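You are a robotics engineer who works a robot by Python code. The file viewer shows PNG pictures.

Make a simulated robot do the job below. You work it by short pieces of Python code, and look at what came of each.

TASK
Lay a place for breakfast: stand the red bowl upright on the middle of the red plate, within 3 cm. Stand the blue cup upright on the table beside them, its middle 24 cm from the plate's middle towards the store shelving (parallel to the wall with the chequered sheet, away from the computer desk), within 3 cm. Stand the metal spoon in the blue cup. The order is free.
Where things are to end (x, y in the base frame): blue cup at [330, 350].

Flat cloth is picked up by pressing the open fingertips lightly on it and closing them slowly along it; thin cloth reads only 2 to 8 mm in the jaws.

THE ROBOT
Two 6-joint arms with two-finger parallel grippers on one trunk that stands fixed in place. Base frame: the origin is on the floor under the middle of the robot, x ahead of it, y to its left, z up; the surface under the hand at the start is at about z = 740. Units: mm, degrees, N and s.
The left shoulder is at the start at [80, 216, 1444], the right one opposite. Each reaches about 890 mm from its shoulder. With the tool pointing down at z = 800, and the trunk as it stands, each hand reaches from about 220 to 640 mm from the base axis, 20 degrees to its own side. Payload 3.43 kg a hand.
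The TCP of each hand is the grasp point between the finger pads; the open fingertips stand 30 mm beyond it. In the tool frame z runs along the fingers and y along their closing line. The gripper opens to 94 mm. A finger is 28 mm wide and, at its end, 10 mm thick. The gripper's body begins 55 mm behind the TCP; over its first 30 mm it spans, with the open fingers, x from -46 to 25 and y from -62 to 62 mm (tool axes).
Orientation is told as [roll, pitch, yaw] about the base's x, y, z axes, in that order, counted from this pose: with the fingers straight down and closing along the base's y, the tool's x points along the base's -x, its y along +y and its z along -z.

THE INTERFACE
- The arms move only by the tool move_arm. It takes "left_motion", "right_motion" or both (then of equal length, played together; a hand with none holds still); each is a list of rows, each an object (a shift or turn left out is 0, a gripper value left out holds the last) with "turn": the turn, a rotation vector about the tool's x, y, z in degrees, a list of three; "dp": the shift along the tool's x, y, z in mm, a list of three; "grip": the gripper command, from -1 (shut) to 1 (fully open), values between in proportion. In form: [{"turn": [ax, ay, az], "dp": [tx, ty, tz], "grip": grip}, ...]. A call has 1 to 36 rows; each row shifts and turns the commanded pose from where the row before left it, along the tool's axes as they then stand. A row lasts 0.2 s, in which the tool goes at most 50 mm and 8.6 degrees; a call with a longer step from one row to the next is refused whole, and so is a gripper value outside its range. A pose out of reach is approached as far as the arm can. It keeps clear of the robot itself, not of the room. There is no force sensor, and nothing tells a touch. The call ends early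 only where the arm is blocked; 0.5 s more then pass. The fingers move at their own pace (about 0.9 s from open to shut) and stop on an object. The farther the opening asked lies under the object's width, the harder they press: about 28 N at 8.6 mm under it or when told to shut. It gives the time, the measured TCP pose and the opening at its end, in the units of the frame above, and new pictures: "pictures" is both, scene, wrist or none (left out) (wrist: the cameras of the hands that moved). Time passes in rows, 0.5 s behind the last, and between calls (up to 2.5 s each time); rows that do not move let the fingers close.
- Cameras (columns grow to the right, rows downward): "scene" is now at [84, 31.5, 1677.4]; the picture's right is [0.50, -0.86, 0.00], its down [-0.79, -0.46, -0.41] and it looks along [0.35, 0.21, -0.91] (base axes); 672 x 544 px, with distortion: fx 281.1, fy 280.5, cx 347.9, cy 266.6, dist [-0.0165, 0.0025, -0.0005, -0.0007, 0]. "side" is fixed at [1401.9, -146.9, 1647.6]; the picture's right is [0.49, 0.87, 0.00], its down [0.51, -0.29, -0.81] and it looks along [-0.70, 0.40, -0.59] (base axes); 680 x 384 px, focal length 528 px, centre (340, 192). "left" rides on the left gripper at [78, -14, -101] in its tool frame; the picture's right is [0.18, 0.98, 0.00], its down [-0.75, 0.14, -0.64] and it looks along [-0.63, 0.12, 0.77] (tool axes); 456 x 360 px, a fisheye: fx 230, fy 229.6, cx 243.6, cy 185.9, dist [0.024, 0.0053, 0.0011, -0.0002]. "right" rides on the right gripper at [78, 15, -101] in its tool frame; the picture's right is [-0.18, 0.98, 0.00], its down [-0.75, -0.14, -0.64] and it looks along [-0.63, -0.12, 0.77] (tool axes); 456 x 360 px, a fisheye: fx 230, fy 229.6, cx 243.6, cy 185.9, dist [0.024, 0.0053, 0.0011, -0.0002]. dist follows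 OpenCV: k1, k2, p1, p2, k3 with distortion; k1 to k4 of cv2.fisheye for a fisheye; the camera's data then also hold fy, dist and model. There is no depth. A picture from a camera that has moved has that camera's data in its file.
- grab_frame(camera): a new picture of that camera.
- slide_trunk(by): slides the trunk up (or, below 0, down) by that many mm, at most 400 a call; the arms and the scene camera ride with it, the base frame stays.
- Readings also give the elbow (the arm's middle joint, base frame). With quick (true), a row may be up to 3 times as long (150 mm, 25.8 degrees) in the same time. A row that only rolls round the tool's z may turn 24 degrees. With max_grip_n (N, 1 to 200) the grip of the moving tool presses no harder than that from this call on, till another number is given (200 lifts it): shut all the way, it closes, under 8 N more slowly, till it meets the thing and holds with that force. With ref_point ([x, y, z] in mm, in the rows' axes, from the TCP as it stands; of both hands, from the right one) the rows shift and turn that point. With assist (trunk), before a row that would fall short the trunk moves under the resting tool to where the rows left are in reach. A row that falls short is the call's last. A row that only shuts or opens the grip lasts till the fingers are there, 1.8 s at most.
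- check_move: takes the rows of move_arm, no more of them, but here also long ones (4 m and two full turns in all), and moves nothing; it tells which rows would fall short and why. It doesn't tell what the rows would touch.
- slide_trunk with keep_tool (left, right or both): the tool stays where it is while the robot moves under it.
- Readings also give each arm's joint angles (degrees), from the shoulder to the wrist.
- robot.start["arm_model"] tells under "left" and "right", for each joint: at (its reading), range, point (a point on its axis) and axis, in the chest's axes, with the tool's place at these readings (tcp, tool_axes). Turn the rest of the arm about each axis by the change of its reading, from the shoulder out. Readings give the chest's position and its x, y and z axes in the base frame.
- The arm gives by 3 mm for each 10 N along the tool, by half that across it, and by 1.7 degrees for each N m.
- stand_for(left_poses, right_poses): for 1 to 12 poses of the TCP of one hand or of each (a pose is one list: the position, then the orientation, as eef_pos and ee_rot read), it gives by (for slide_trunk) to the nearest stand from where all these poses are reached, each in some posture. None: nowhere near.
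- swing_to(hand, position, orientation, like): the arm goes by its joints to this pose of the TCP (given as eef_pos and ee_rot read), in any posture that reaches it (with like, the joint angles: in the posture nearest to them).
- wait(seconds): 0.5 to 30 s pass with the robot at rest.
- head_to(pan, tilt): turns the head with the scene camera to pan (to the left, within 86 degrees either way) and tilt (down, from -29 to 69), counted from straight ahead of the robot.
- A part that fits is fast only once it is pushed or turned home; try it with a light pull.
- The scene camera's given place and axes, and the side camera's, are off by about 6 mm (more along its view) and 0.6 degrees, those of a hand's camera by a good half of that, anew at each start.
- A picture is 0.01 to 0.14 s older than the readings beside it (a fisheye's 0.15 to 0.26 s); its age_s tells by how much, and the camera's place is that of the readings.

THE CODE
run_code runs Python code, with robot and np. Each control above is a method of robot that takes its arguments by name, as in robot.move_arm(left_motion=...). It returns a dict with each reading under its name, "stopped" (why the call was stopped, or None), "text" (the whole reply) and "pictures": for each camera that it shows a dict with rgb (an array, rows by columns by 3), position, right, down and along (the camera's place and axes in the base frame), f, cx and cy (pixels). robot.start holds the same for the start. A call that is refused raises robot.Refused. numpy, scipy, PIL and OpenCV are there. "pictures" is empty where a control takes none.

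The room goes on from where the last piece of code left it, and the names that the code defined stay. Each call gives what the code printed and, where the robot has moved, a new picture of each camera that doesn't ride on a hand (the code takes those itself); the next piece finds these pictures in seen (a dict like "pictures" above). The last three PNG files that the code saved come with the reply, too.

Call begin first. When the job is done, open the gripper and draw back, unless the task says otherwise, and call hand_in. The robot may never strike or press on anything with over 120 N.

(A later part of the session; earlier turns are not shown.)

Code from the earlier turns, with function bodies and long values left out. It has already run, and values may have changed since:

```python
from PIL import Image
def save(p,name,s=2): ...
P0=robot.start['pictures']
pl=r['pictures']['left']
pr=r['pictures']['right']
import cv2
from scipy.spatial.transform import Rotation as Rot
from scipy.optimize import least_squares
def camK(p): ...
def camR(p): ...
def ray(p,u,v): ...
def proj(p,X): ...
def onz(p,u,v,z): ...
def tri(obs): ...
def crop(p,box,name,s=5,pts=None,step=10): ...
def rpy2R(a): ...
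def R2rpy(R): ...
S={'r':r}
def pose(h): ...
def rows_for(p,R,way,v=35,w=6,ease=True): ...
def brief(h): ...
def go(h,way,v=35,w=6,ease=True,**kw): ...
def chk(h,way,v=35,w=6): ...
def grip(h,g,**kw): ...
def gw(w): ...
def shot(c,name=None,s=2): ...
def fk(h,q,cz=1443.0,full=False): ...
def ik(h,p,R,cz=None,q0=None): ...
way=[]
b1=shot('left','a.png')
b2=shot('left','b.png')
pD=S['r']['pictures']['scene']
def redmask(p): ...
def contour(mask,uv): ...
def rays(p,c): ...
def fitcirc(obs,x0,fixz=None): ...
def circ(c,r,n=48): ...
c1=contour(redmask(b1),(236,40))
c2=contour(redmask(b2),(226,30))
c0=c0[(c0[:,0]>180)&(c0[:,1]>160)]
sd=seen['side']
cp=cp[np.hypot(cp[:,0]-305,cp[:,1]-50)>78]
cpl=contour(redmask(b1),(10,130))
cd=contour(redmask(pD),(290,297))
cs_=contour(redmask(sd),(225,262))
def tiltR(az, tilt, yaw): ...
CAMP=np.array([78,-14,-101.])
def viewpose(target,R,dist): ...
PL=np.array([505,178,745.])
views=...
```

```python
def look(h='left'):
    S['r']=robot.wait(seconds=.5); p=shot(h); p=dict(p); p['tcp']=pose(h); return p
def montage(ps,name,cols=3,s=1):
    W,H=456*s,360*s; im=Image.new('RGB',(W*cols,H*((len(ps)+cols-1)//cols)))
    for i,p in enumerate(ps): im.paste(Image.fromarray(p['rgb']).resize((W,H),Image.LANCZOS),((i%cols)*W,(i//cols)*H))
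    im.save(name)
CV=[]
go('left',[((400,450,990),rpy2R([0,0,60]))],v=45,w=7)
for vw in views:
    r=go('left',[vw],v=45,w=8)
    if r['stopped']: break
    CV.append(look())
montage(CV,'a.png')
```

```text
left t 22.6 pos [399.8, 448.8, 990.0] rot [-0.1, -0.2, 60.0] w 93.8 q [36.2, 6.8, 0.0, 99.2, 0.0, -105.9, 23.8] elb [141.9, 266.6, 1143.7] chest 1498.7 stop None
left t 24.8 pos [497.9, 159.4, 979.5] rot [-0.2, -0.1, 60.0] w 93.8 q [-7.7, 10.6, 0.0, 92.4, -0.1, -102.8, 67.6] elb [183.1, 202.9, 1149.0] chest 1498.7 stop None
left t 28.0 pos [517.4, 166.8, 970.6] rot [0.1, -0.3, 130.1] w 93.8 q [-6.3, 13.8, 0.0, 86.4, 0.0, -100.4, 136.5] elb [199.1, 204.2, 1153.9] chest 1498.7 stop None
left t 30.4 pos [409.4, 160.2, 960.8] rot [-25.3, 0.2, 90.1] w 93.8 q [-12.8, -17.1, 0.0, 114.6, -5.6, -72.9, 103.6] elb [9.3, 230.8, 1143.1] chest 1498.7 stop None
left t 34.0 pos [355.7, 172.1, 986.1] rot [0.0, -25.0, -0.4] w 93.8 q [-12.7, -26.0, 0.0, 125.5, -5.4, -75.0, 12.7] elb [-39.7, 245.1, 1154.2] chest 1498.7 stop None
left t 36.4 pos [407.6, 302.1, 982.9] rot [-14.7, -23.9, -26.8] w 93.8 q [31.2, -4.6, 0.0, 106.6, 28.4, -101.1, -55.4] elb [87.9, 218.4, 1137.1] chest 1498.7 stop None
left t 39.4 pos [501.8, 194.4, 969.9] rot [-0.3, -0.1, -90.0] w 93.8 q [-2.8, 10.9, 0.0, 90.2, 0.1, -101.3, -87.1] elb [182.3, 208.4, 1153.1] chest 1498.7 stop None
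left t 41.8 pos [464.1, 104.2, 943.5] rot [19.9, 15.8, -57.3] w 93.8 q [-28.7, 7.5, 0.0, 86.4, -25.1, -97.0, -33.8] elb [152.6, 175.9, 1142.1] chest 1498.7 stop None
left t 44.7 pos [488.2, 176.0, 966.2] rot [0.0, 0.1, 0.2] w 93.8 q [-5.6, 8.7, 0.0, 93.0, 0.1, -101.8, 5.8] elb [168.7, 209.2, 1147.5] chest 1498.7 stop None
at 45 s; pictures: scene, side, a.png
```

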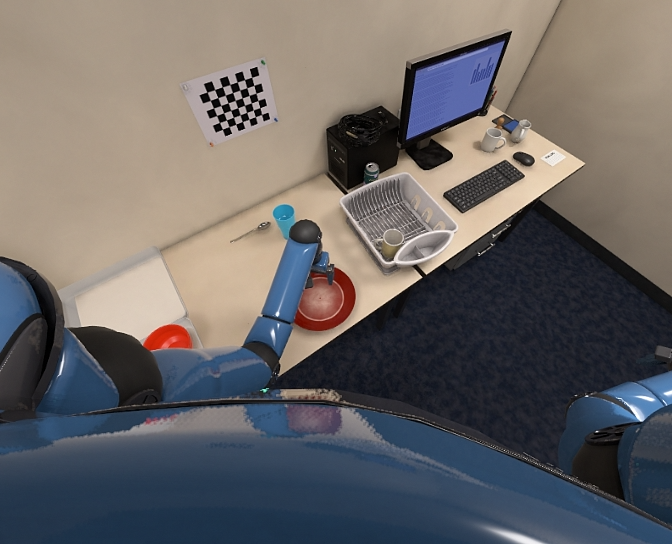

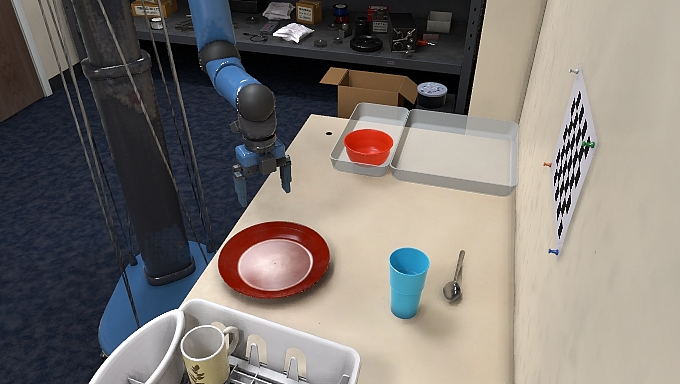

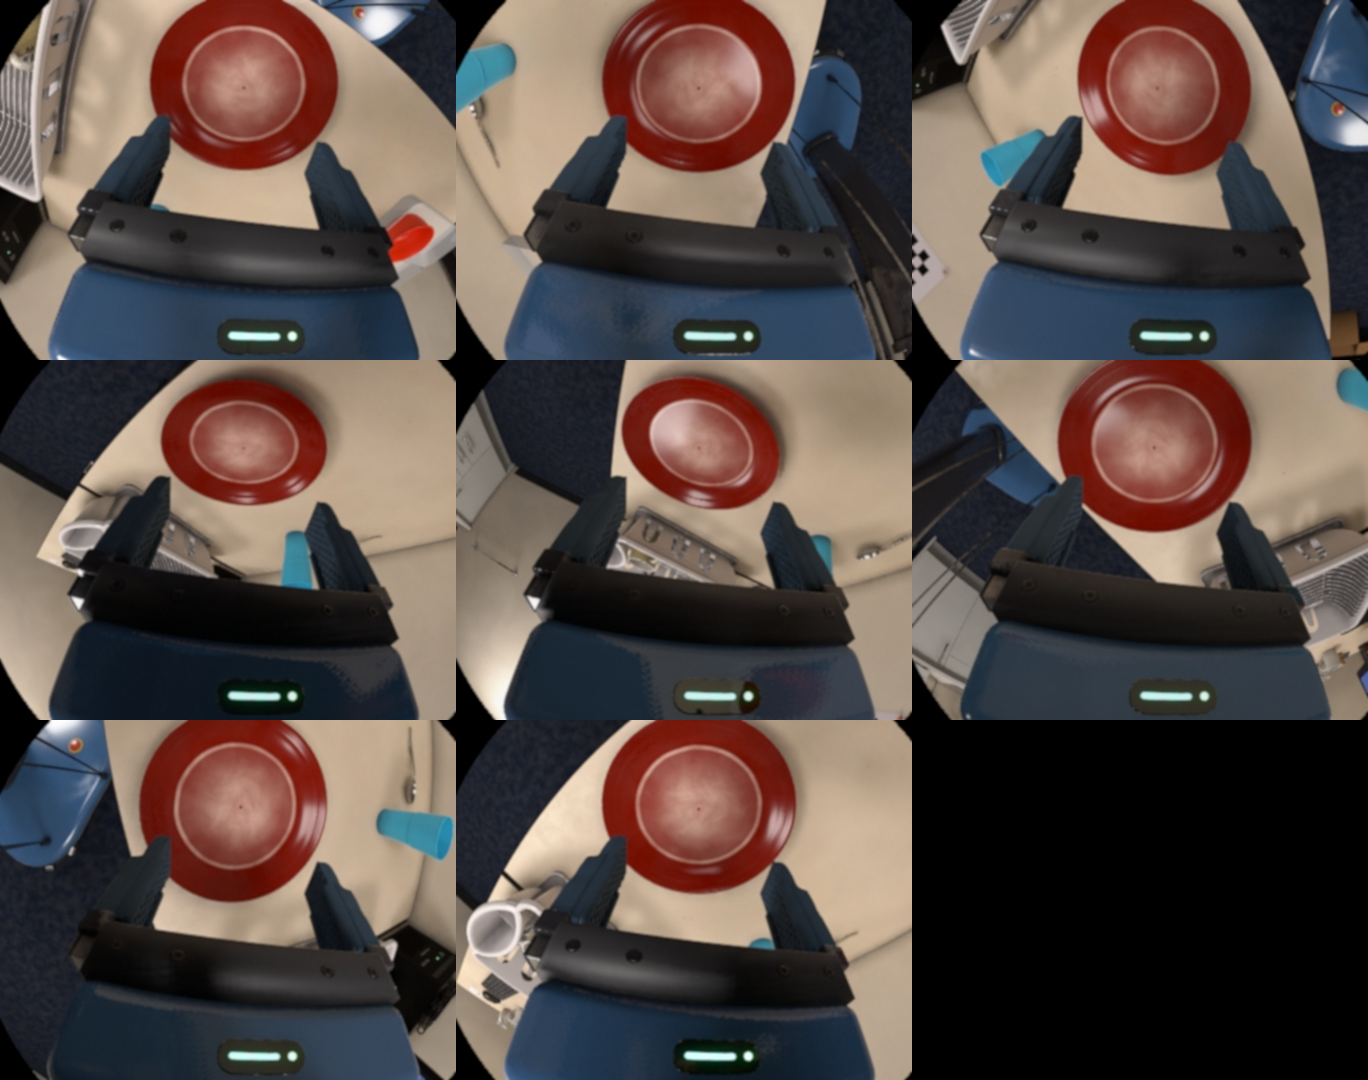

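```python
from scipy.ndimage import map_coordinates, gaussian_filter
def corr(p,x):
    q=dict(p); C=camR(p).T
    q['position']=np.array(p['position'])+C@x[:3]; C2=C@Rot.from_rotvec(np.radians(x[3:6])).as_matrix()
    q['right'],q['down'],q['along']=C2.T; return q
def radial_feat(p,c,r,mode,dr=9,n=72):
    g=p['rgb'][...,1].astype(float); a=p['rgb'].astype(float); out=[]
    for t in np.linspace(0,2*np.pi,n,endpoint=False):
        rs=np.linspace(r-dr,r+dr,73); X=np.array(c)+rs[:,None]*[np.cos(t),np.sin(t),0]; uv=proj(p,X)
        if uv.min()<1 or uv[:,0].max()>454 or uv[:,1].max()>358: continue
        v=map_coordinates(g,[uv[:,1],uv[:,0]],order=3,prefilter=True); rr=map_coordinates(a[...,0],[uv[:,1],uv[:,0]],order=1)
        if rr.min()<70: continue
        if mode=='ridge':
            v=v-np.linspace(v[0],v[-1],len(v)); i=np.argmax(v)
            if v[i]<12: continue
        else:
            if v[-1]-v[0]<50: continue
            i=np.argmax(np.gradient(v))
        if 3<i<69: out.append(uv[i])
    return np.array(out)
dots=[]
for p in CV:
    g=p['rgb'][...,1].astype(float); d=gaussian_filter(g,3)-gaussian_filter(g,1); u,v=proj(p,PL)[0].round().astype(int)
    w=d[v-10:v+11,u-10:u+11]; j,i=np.unravel_index(w.argmax(),w.shape); j+=v-10;i+=u-10
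    ww=np.clip(d[j-2:j+3,i-2:i+3]-d[j,i]*.3,0,None); yy,xx=np.mgrid[-2:3,-2:3]
    dots.append((i+(ww*xx).sum()/ww.sum(),j+(ww*yy).sum()/ww.sum()))
print(np.array(dots)); print(tri([(p,*d) for p,d in zip(CV,dots)]))
rings=[radial_feat(p,[505,178,745],87,'ridge',12) for p in CV]; rims=[radial_feat(p,[505,178,764],133,'edge',12) for p in CV]
bw=[radial_feat(p,[218,619,812],75,'edge',10) for p in (b1,b2,pl)]
print([len(x) for x in rings+rims+bw])
def cres(p,uv,c,r):
    o=p['position']; d=p['dc'][id(uv)]@camR(p); X=o+d*((c[2]-o[2])/d[:,2:3]); return np.hypot(X[:,0]-c[0],X[:,1]-c[1])-r
allp=CV+[b1,b2,pl]
for p,uvs in list(zip(CV,zip(rings,rims)))+list(zip((b1,b2,pl),zip(bw))):
    p['dc']={id(uv):rays(p,uv)@camR(p).T for uv in uvs}
def F(x):
    out=[x[:3]/3*.6,x[3:6]/.4*.6]
    for p,d,rg,rm in zip(CV,dots,rings,rims):
        q=corr(p,x); out+=[(proj(q,x[6:9])[0]-d)*1.5, cres(q,rg,x[9:12],x[12])*.25, cres(q,rm,x[13:16],x[16])*.25]
    for p,uv in zip((b1,b2,pl),bw): out.append(cres(corr(p,x),uv,x[17:20],x[20])*.25)
    return np.concatenate(out)
s=least_squares(F,np.r_[np.zeros(6),505,178,745,505,178,745,87,505,178,764,133,218,619,812,75],loss='soft_l1')
X=s.x; sd_=np.sqrt(np.diag(np.linalg.inv(s.jac.T@s.jac)))
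np.set_printoptions(precision=2)
print('corr',X[:6],'dot',X[6:9],'ring',X[9:13],'rim',X[13:17],'bowl',X[17:]); print(sd_, np.sqrt(np.mean(s.fun**2)))
CL=X[:6].copy()
print(tri([(corr(p,CL),*d) for p,d in zip(CV,dots)]))
print('hole',tri([(corr(pl,CL),157.5,4.5),(corr(b2,CL),385.5,2.5)]))
```

```text
[[243.3  87.4]
 [242.2  87.7]
 [244.8  87.7]
 [243.   87.8]
 [242.6  87.8]
 [242.   87.3]
 [240.4  86.7]
 [242.3  88.8]]
(array([504.9, 177.3, 735.2]), [2.2, 4.3, 4.6, 1.6, 4.4, 3.6, 5.4, 2.6])
[72, 72, 72, 72, 72, 72, 72, 72, 57, 50, 55, 63, 60, 53, 50, 50, 53, 44, 35]
corr [ 0.98  0.79  6.83 -0.14  0.08  0.15] dot [504.77 178.41 741.98] ring [504.96 178.26 741.91  87.26] rim [504.68 178.24 764.83 132.41] bowl [220.72 623.45 809.25  75.83]
[1.44 1.71 2.97 0.2  0.25 0.23 0.51 0.44 1.28 0.3  0.26 0.75 0.82 0.34
 0.3  0.85 1.26 0.92 0.66 3.3  0.65] 0.34319480247238404
(array([504.73, 178.37, 742.09]), [0.2, 1.3, 1.0, 0.3, 1.1, 0.4, 0.3, 0.3])
hole (array([  4.75, 604.14, 737.69]), [0.4, 0.4])
at 45 s; pictures: none, as the robot has not moved
```

```python
def lookc(): return corr(look('left'),CL)
BW=np.array([220.7,623.5,809.])
v1=viewpose([220.7,623.5,780],tiltR(110,50,110),340); print(v1[0],R2rpy(v1[1]),ik('left',*v1))
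v1=viewpose([220.7,623.5,780],tiltR(95,50,95),300); print(v1[0],R2rpy(v1[1]),ik('left',*v1))
v1=viewpose([220.7,623.5,780],tiltR(110,35,110),330); print(v1[0],R2rpy(v1[1]),ik('left',*v1))
chk('left',[((420,350,950),tiltR(110,15,70)),v1])
e=[onz(corr(CV[5],CL),u,v,738) for u,v in [(1035-912,452-360),(1150-912,575-360)]]; print(e)
e=[onz(corr(CV[6],CL),u,v,738) for u,v in [(104,5),(120,135)]]; print(e)
e=[onz(sd,u,v,738) for u,v in [(311,114),(200,275)]]; print(e,np.degrees(np.arctan2(*(e[0]-e[1])[1::-1])))
```

```text
[286.2  452.24 911.54] [  0. -50. 110.] (array([ 18.93, -10.73,   0.  ,  90.52, -50.32, -84.28,  98.52]), 0.0)
[234.47 477.38 895.45] [  0. -50.  95.] (array([ 32.07, -21.35,   0.  ,  95.81, -52.36, -59.47,  84.89]), 0.0)
[269.29 497.25 948.26] [  0. -35. 110.] (array([ 36.72, -10.97,   0.  , 104.04, -33.59, -83.06,  74.45]), 0.0)
every row is in reach
[array([323.11, 148.26, 738.  ]), array([544.71, -85.09, 738.  ])]
[array([294.19, 167.51, 738.  ]), array([403.01,  37.79, 738.  ])]
[array([-154.71,  615.76,  738.  ]), array([447.11,   8.53, 738.  ])] 134.74322871326697
at 45 s; pictures: scene, side
```

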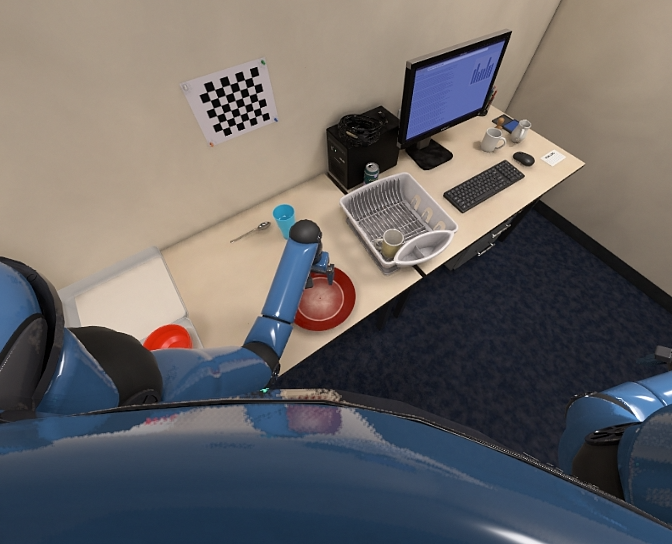

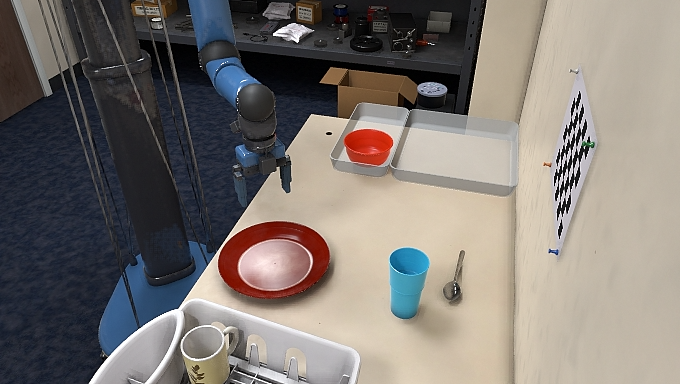

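```python
v1=viewpose([220.7,623.5,780],tiltR(115,55,115),300); print(v1[0],ik('left',*v1))
way=[((420,350,950),tiltR(110,15,70)),v1]
chk('left',way)
go('left',way,v=45,w=7)
b3=lookc()
crop(b3,(150,0,340,170),'a.png',6,pts=circ(BW,75.5))
```

```text
[287.63 482.29 882.22] (array([ 22.35,  -4.02,   0.  ,  75.67, -55.77, -81.69, 106.61]), 0.0)
every row is in reach
left t 50.5 pos [288.3, 482.9, 882.8] rot [0.2, -54.9, 115.0] w 93.8 q [22.4, -4.3, 0.0, 76.4, -55.5, -82.0, 106.1] elb [87.9, 218.6, 1135.0] chest 1498.7 stop None
at 51 s; pictures: scene, side, a.png
```

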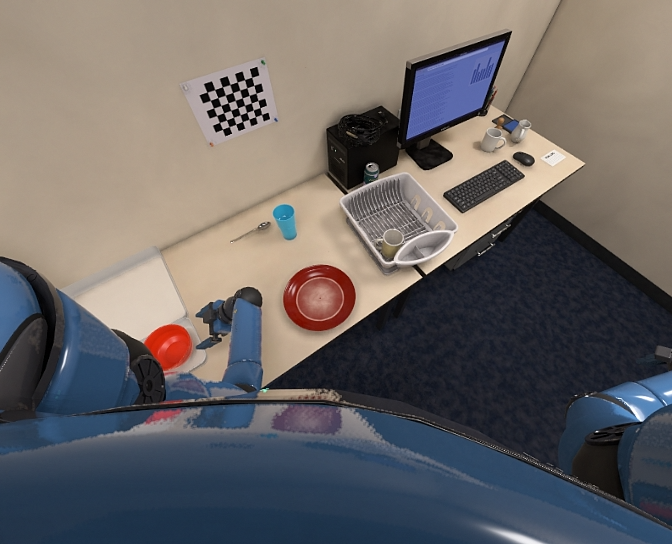

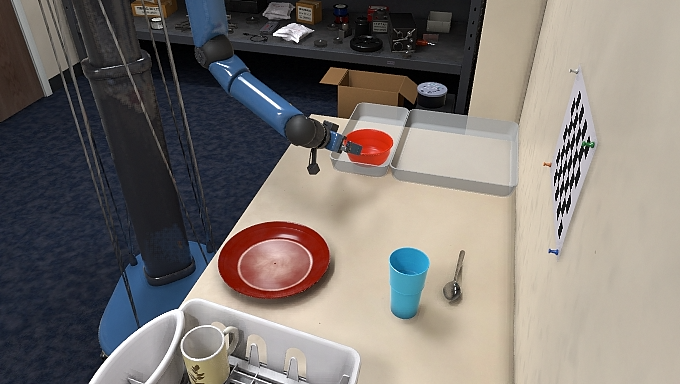

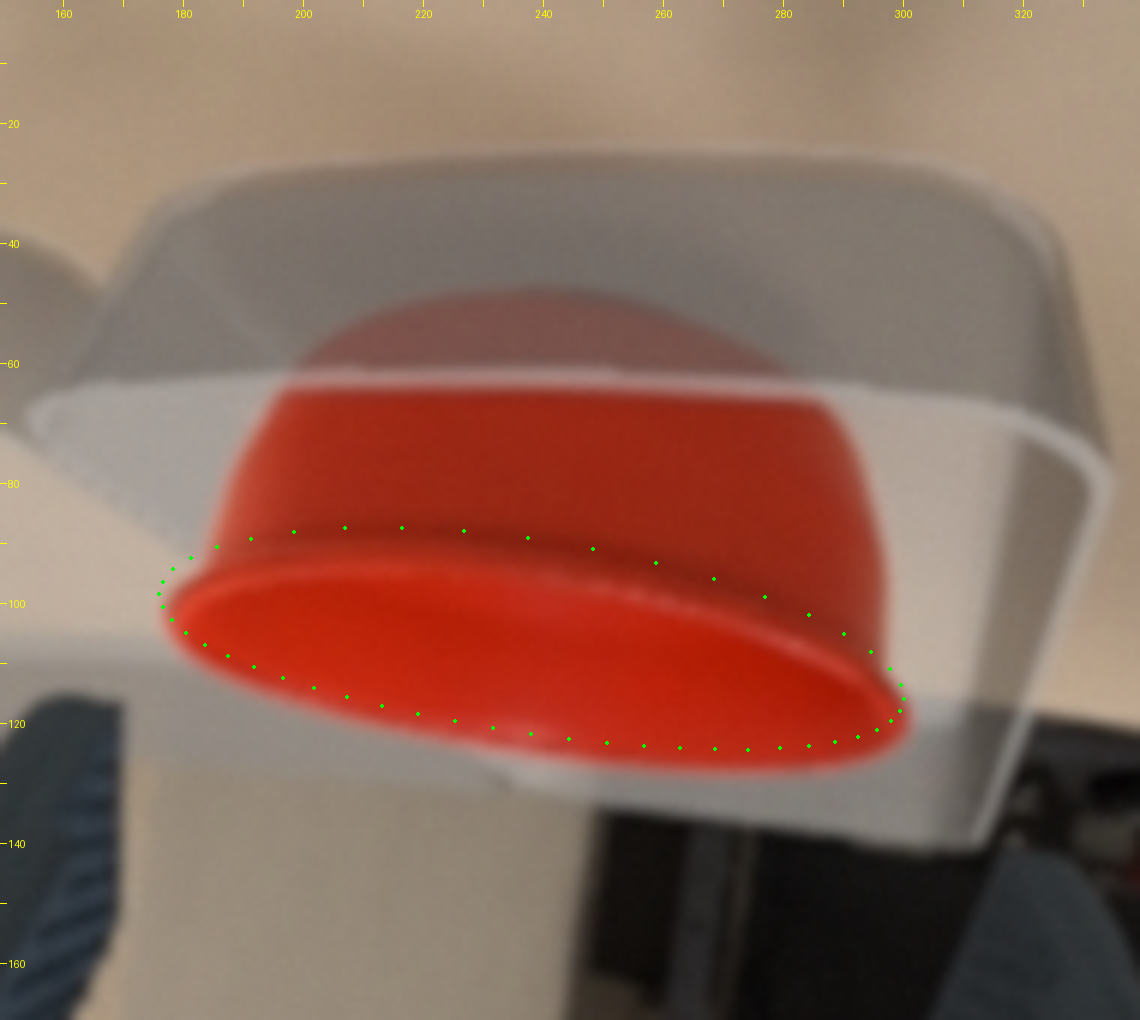

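```python
rim3=np.array([(177,101),(190,110),(210,118),(235,124.5),(260,127.5),(280,128),(296,125),(301.5,119)])
obs=[(corr(p,CL),uv) for p,uv in zip((b1,b2,pl),bw)]+[(b3,rim3)]
xb,e=fitcirc(obs,[220,623,812,75]); print(xb,e)
def axis_prof(p,c,uvs):
    for u,v in uvs:
        o,d=ray(p,u,v); t=((np.array(c[:2])-o[:2])@d[:2])/(d[:2]@d[:2]); Xp=o+t*d
        print((u,v),'r %.1f z %.1f'%(np.linalg.norm(Xp[:2]-c[:2]),Xp[2]))
axis_prof(b3,xb,[(184,93),(187,83),(191,73),(196,64),(297.5,106),(297,93),(293,77),(287,66)])
print(onz(b3,240,47,740), np.linalg.norm(onz(b3,240,47,740)[:2]-xb[:2]))
print('tray corner',tri([(b3,333,80),(corr(b1,CL),142,27)]))
print('tray bottom edge', onz(b3,240,25,738))
```

```text
[219.85 623.35 814.04  74.73] 5.0350351015734205
(184, 93) r 68.4 z 801.2
(187, 83) r 67.2 z 788.1
(191, 73) r 65.0 z 774.3
(196, 64) r 61.3 z 761.0
(297.5, 106) r 70.3 z 796.1
(297, 93) r 67.9 z 779.4
(293, 77) r 60.9 z 758.1
(287, 66) r 52.0 z 742.8
[243.31 600.07 740.  ] 33.054092509096435
tray corner (array([209.07, 498.11, 793.62]), [5.1, 5.1])
tray bottom edge [265.13 563.5  738.  ]
at 51 s; pictures: none, as the robot has not moved
```

```python
BW=xb[:3].copy()
ua=np.array([np.cos(np.radians(135)),np.sin(np.radians(135)),0])
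Rb=tiltR(-45,14,45); gb=np.array([BW[0],BW[1],808])+71.5*ua
pre=gb-Rb[:,2]*70
print(gb,pre,ik('left',pre,Rb),ik('left',gb,Rb))
way=[((270,520,950),tiltR(115,25,85)),(gb-Rb[:,2]*130,Rb),(pre,Rb)]
chk('left',way+[(gb,Rb)])
go('left',way[:2],v=40,w=7); grip('left',gw(44)); go('left',way[2:],v=25)
b4=lookc(); crop(b4,(100,0,400,240),'a.png',4,pts=np.r_[circ(BW,74.7),[gb]])
```

```text
[169.29 673.91 808.  ] [157.32 685.89 875.92] (array([ 85.21,  30.42,   0.  ,  42.15,  10.75, -81.87, -42.6 ]), 0.0) (array([ 83.6 ,  38.82,   0.  ,  13.  ,  12.37, -59.15, -45.46]), 11.7)
left hand would fall short: row 4 (row 4: the arm is stretched; short by 21.0 mm and 0.0 degrees; the last pose is in reach with the trunk moved by -100.0 mm; with assist the robot looks for a place from which the rows are in reach)
left t 55.0 pos [144.9, 695.1, 936.4] rot [-14.0, -0.3, 44.9] w 93.8 q [86.7, 27.7, 0.0, 58.1, 10.5, -95.0, -41.9] elb [91.7, 413.3, 1194.1] chest 1498.7 stop None
left t 56.1 pos [144.9, 695.2, 935.9] rot [-14.1, -0.2, 45.0] w 44.4 q [86.7, 27.6, 0.0, 58.1, 10.5, -94.9, -41.7] elb [91.7, 413.3, 1194.1] chest 1498.7 stop None
left t 57.5 pos [158.7, 684.9, 874.6] rot [-14.1, -0.2, 45.0] w 44.4 q [85.2, 30.1, 0.0, 42.6, 10.9, -81.9, -42.6] elb [98.8, 431.9, 1202.7] chest 1498.7 stop None
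at 58 s; pictures: scene, side, a.png
```

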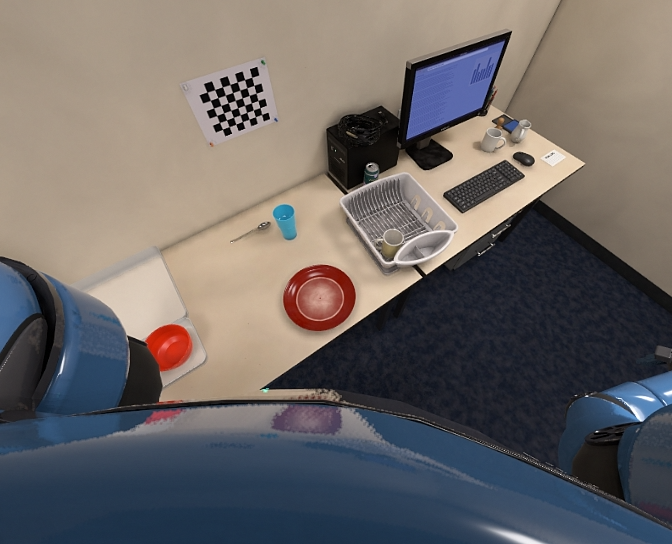

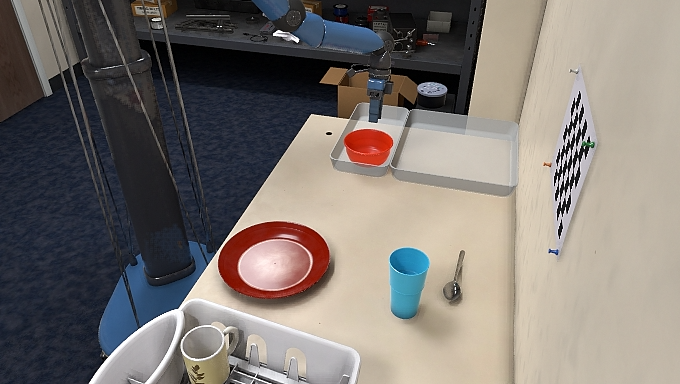

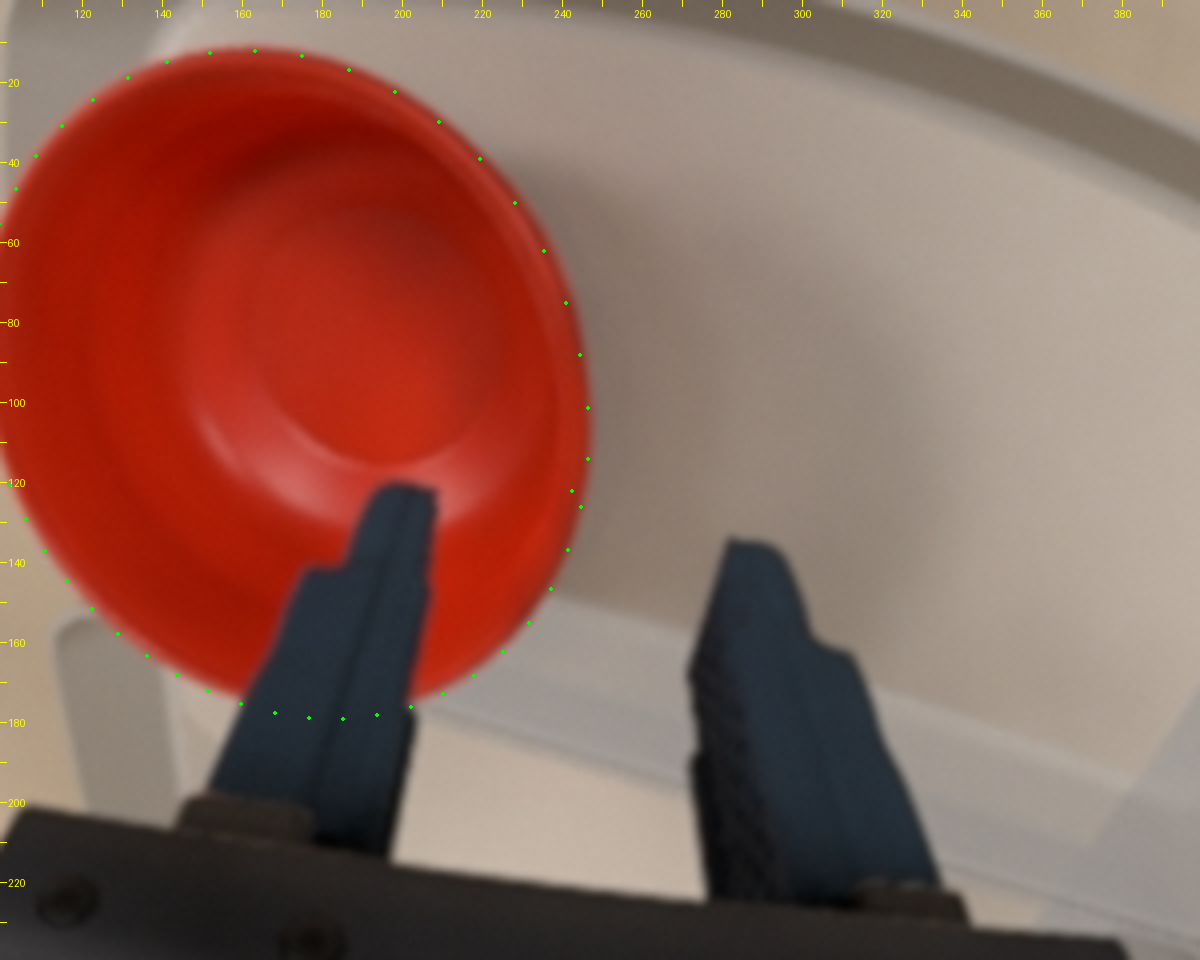

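```python
S['r']=robot.slide_trunk(by=-120,keep_tool='left'); brief('left'); brief('right')
go('left',[(gb-Rb[:,2]*40,Rb)],v=20)
go('left',[(gb,Rb)],v=12)
b5=lookc(); save(b5,'a.png')
```

```text
left t 60.5 pos [158.0, 685.1, 875.2] rot [-14.1, -0.2, 45.0] w 44.4 q [85.2, 24.9, 0.0, 73.4, 11.2, -106.9, -37.7] elb [97.8, 399.6, 1065.8] chest 1378.7 stop None
right t 60.5 pos [304.8, -698.9, 922.2] rot [-0.1, 0.1, -98.4] w 94.0 q [65.1, 30.8, 0.0, 73.3, 0.1, -104.3, 33.3] elb [170.2, -412.2, 1085.7] chest 1378.7 stop None
left t 61.5 pos [161.5, 680.1, 848.2] rot [-13.8, 0.3, 45.0] w 44.4 q [84.4, 24.1, 0.0, 69.6, 10.6, -102.5, -37.9] elb [98.5, 394.0, 1065.9] chest 1378.7 stop None
left t 63.2 pos [170.7, 673.4, 805.9] rot [-14.0, -0.2, 45.0] w 44.4 q [83.7, 24.1, 0.0, 62.1, 11.0, -94.9, -38.6] elb [100.6, 397.2, 1065.4] chest 1378.7 stop None
at 64 s; pictures: scene, side, a.png
```

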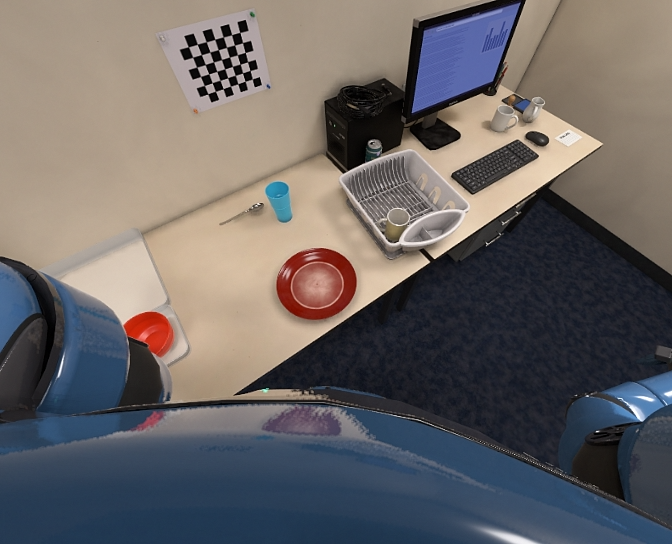

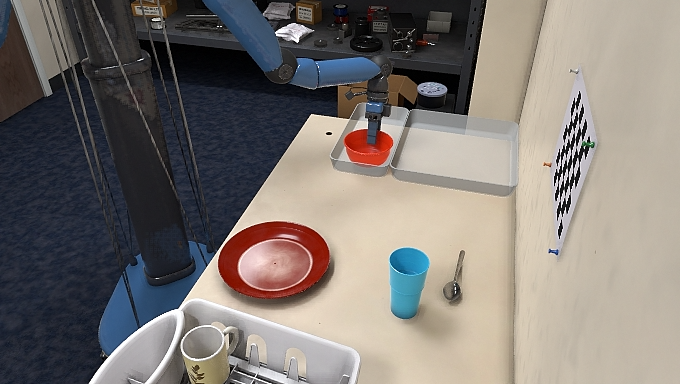

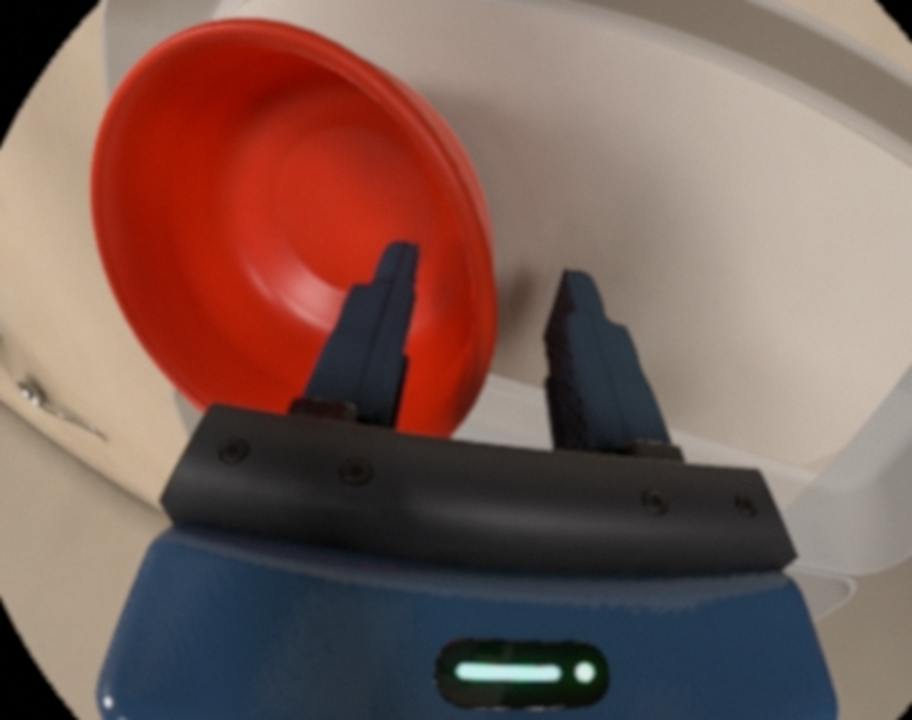

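```python
def close_slow(h,w0,w1,n,final=True,**kw):
    rows=[{'grip':gw(w)} for w in np.linspace(w0,w1,n+1)[1:]]
    if final: rows.append({'grip':-1})
    S['r']=robot.move_arm(**{h+'_motion':rows},**kw); brief(h)
close_slow('left',44,6,5)
b6=lookc(); pg,Rg=pose('left')
go('left',[(pg+[0,0,25],Rg)],v=10)
b7=lookc()
montage([b5,b6,b7],'a.png')
crop(b7,(30,0,330,240),'b.png',4,pts=circ(BW+pose('left')[0]-pg,74.7))
```

```text
left t 65.5 pos [171.0, 673.4, 805.7] rot [-13.9, -0.2, 45.0] w 6.8 q [83.7, 24.1, 0.0, 62.1, 10.9, -94.9, -38.5] elb [101.3, 397.0, 1064.0] chest 1378.6 stop None
left t 67.3 pos [169.4, 673.7, 831.6] rot [-13.9, -0.2, 45.0] w 6.7 q [83.7, 23.4, 0.0, 67.9, 11.0, -99.8, -37.6] elb [99.0, 389.8, 1059.7] chest 1378.7 stop None
at 68 s; pictures: scene, side, a.png, b.png
```

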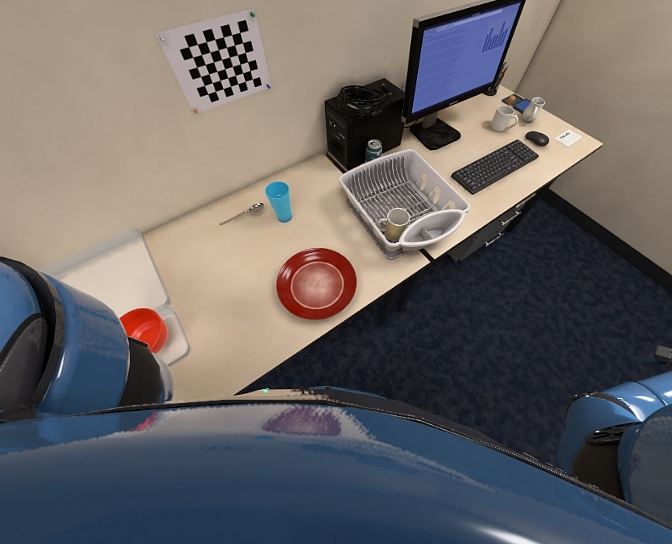

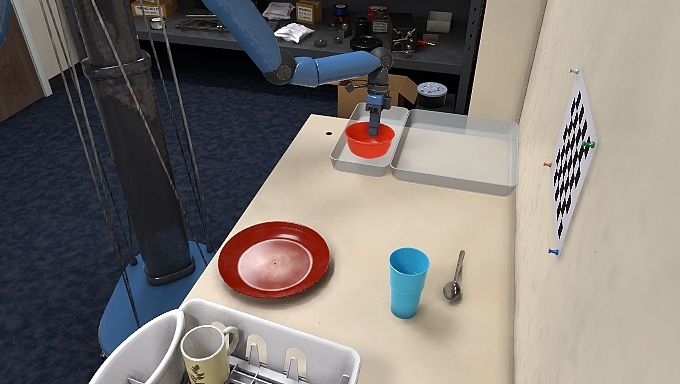

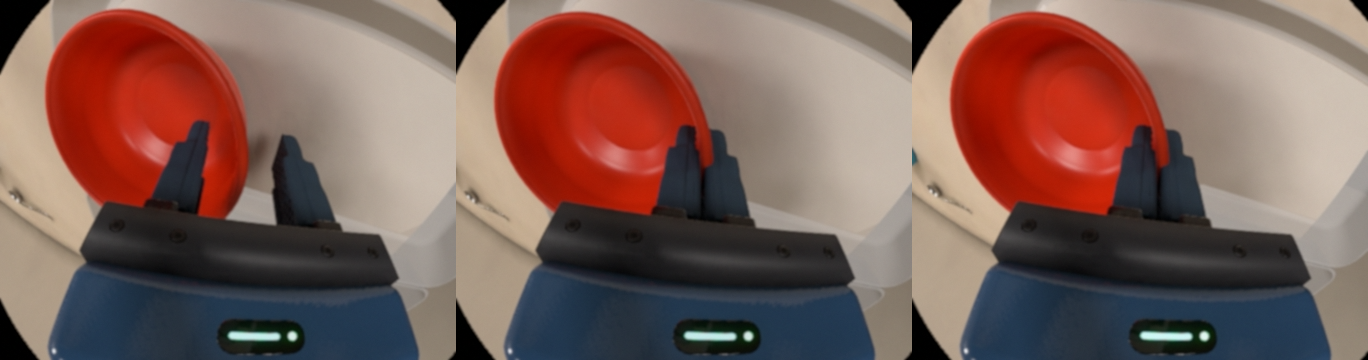

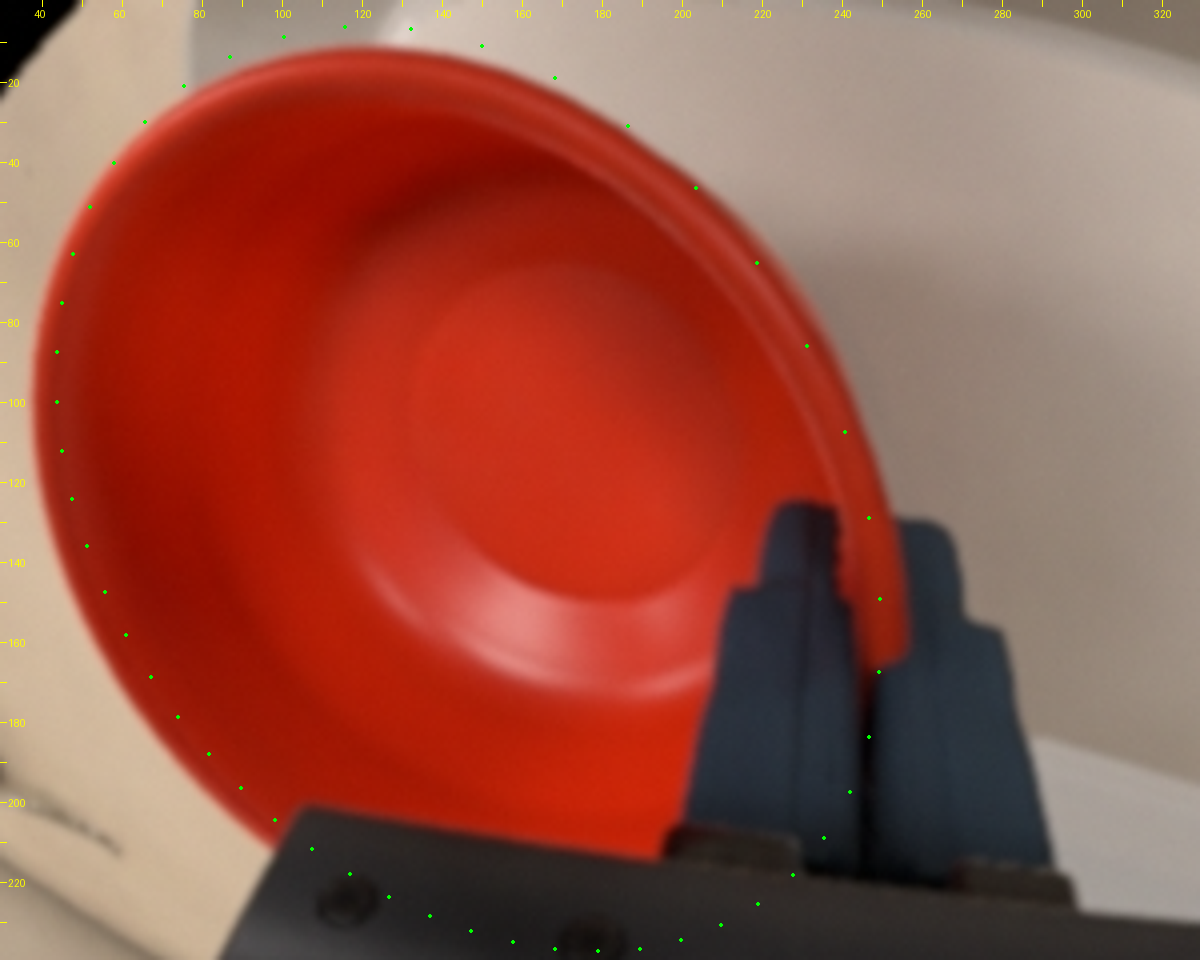

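```python
def rimpts(p):
    c=contour(redmask(p),(150,100))
    return c[((c[:,1]<118)|(c[:,0]<92))&(c[:,1]<200)]
def fit5(p,uv,c0,r):
    o=np.array(p['position']); d=rays(p,uv)
    def f(x):
        n=np.array([x[3],x[4],1.]); n/=np.linalg.norm(n); t=((x[:3]-o)@n)/(d@n); return np.linalg.norm(o+d*t[:,None]-x[:3],axis=1)-r
    s=least_squares(f,np.r_[c0,0,0]); n=np.array([s.x[3],s.x[4],1.]); n/=np.linalg.norm(n)
    return s.x[:3],n,np.sqrt(np.mean(s.fun**2))
for p in (b5,b6,b7):
    c,n,e=fit5(p,rimpts(p),BW+[0,0,10],74.9); print(c,np.degrees(n[:2]),e)
```

```text
[218.94 626.04 813.58] [0.44 0.88] 0.4559247678941541
[219.06 628.32 814.81] [-2.75  3.22] 0.28871229076352606
[218.35 628.14 841.  ] [-2.81  3.2 ] 0.28474385952738807
at 68 s; pictures: none, as the robot has not moved
```

```python
c7,n7,_=fit5(b7,rimpts(b7),BW+[0,0,10],74.9); c5,n5,_=fit5(b5,rimpts(b5),BW,74.9)
p7,R7=b7['tcp']
c_t=R7.T@(c7-p7); 
ax=np.cross(n7,n5); Rl=Rot.from_rotvec(ax).as_matrix()@R7
print(R2rpy(Rl),c_t)
PLc=np.array([504.8,178.3])
def bowl_tcp(c,R): return np.array(c)-R@c_t
Rp=Rot.from_euler('z',-30,degrees=True).as_matrix()@Rl
way=[(bowl_tcp([c7[0],c7[1],900],Rl),Rl),(bowl_tcp([380,420,900],Rl),Rl),(bowl_tcp([*PLc,895],Rp),Rp),(bowl_tcp([*PLc,845],Rp),Rp)]
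for w_ in way: print(w_[0],ik('left',*w_))
chk('left',way)
```

```text
[-9.95  0.46 44.94] [ -2.57 -67.08   6.52]
[169.03 673.86 894.85] (array([  82.33,   22.29,    0.  ,   81.36,    8.1 , -109.92,  -35.  ]), 0.0)
[330.68 465.72 894.85] (array([  50.63,    1.72,    0.  ,  109.2 ,   10.65, -112.05,   -1.73]), 0.0)
[484.95 242.55 889.85] (array([   8.84,    8.37,    0.  ,  100.17,   10.46, -107.66,    9.4 ]), 0.0)
[484.95 242.55 839.85] (array([  8.84,   7.34,   0.  ,  92.44,  10.09, -99.04,   7.8 ]), 0.0)
every row is in reach
at 68 s; pictures: scene, side
```

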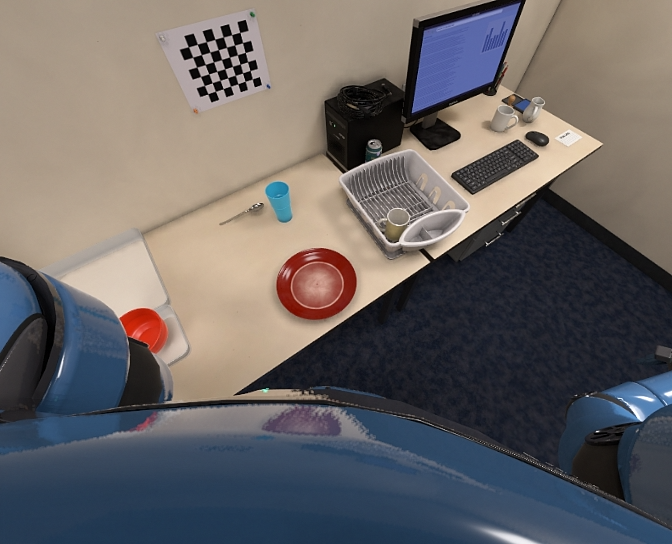

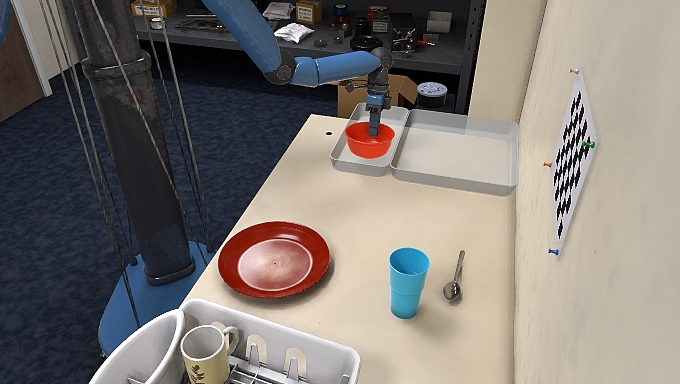

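```python
go('left',way[:1],v=18); go('left',way[1:3],v=30,w=5); go('left',way[3:],v=15)
b8=lookc(); c8,n8,e=fit5(b8,rimpts(b8),[*PLc,845],74.9); print(c8,np.degrees(n8[:2]),e, b8['tcp'][1].T@(c8-b8['tcp'][0]))
crop(b8,(0,0,456,260),'a.png',3,pts=np.r_[circ([*PLc,764.8],132.4),circ([*PLc,742],87.2)])
```

```text
left t 69.6 pos [169.5, 674.8, 896.9] rot [-10.2, 0.7, 45.1] w 6.7 q [82.4, 22.7, 0.0, 80.9, 8.2, -110.1, -34.8] elb [100.7, 388.2, 1062.3] chest 1378.7 stop None
left t 74.6 pos [484.4, 240.6, 885.2] rot [-9.7, 0.6, 15.0] w 0.0 q [8.5, 8.2, 0.0, 99.8, 10.1, -107.2, 9.6] elb [164.4, 228.3, 1024.8] chest 1378.7 stop None
left t 76.1 pos [484.1, 243.5, 840.6] rot [-10.0, 0.6, 14.8] w 0.0 q [9.0, 7.3, 0.0, 92.7, 10.2, -99.5, 7.4] elb [160.7, 228.9, 1025.1] chest 1378.7 stop None
Traceback (most recent call last):
  File "code19", line 3, in <module>
    b8=lookc(); c8,n8,e=fit5(b8,rimpts(b8),[*PLc,845],74.9); print(c8,np.degrees(n8[:2]),e, b8['tcp'][1].T@(c8-b8['tcp'][0]))
                        ~~~~^^^^^^^^^^^^^^^^^^^^^^^^^^^^^^^
  File "code17", line 9, in fit5
    s=least_squares(f,np.r_[c0,0,0]); n=np.array([s.x[3],s.x[4],1.]); n/=np.linalg.norm(n)
  File "code17", line 8, in f
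    n=np.array([x[3],x[4],1.]); n/=np.linalg.norm(n); t=((x[:3]-o)@n)/(d@n); return np.linalg.norm(o+d*t[:,None]-x[:3],axis=1)-r
                                                                       ~^~
ValueError: matmul: Input operand 1 has a mismatch in its core dimension 0, with gufunc signature (n?,k),(k,m?)->(n?,m?) (size 3 is different from 0)
at 77 s; pictures: scene, side
```

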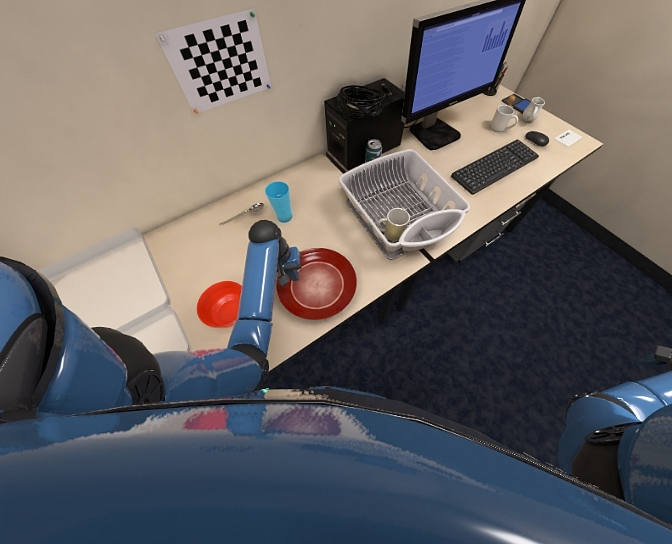

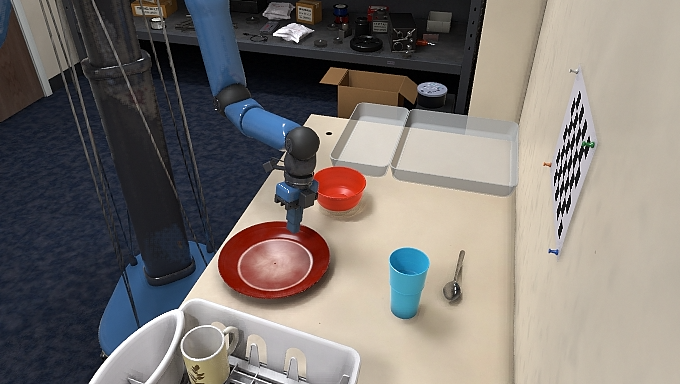

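```python
print(S['r']['text'])
sd2=seen['side']
print(tri([(sd2,339,183),(seen['scene'],222,303)]))
crop(sd2,(200,90,530,340),'a.png',4)
go('left',[((484,243,900),Rp)],v=30)
S['r']=robot.slide_trunk(by=80)
grip('left',1)
vw=viewpose([340,440,790],tiltR(60,10,70),290); print(vw[0],ik('left',*vw))
go('left',[vw],v=40)
b9=lookc(); save(b9,'b.png')
```

```text
time: 76.6
left_eef_pos: [484.2, 243.5, 840.9]
left_ee_rot: [-10.0, 0.5, 14.8]
left_grip_width: 0.0
left_joint angles: [9.0, 7.3, 0.0, 92.8, 10.2, -99.5, 7.4]
left_elbow: [160.7, 228.9, 1025.1]
right_eef_pos: [304.8, -699.1, 921.9]
right_ee_rot: [-0.1, 0.2, -98.4]
right_grip_width: 94.0
right_joint angles: [65.1, 30.8, 0.0, 73.2, 0.1, -104.2, 33.3]
right_elbow: [170.2, -412.2, 1085.7]
trunk travel left (down, up): [-710.0, 130.0]
chest position: [1.0, -0.2, 1378.7]
chest axes: [[1.0, 0.0, -0.0002], [0.0, 1.0, 0.0001], [0.0002, -0.0001, 1.0]]
head pan, tilt: [9.9, 60.1]
(array([360.46, 447.78, 807.42]), [6.4, 6.4])
left t 77.7 pos [484.6, 243.7, 899.3] rot [-10.0, 0.5, 14.8] w 0.0 q [8.9, 8.7, 0.0, 101.7, 10.6, -109.5, 9.5] elb [171.0, 229.2, 1027.5] chest 1378.6 stop None
left t 80.6 pos [484.3, 243.0, 980.5] rot [-10.0, 0.6, 14.8] w 93.9 q [8.9, 8.8, 0.0, 101.7, 10.6, -109.7, 9.5] elb [172.8, 230.9, 1108.2] chest 1458.7 stop None
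[324.04 410.34 963.85] (array([  35.94,  -10.95,    0.  ,  120.16,   -4.12, -100.06,   33.02]), 0.0)
left t 83.5 pos [324.4, 410.7, 963.2] rot [-2.1, -9.9, 70.3] w 93.9 q [36.1, -11.1, 0.0, 120.3, -3.9, -99.8, 33.1] elb [53.3, 193.9, 1098.4] chest 1458.7 stop None
at 84 s; pictures: scene, side, a.png, b.png
```

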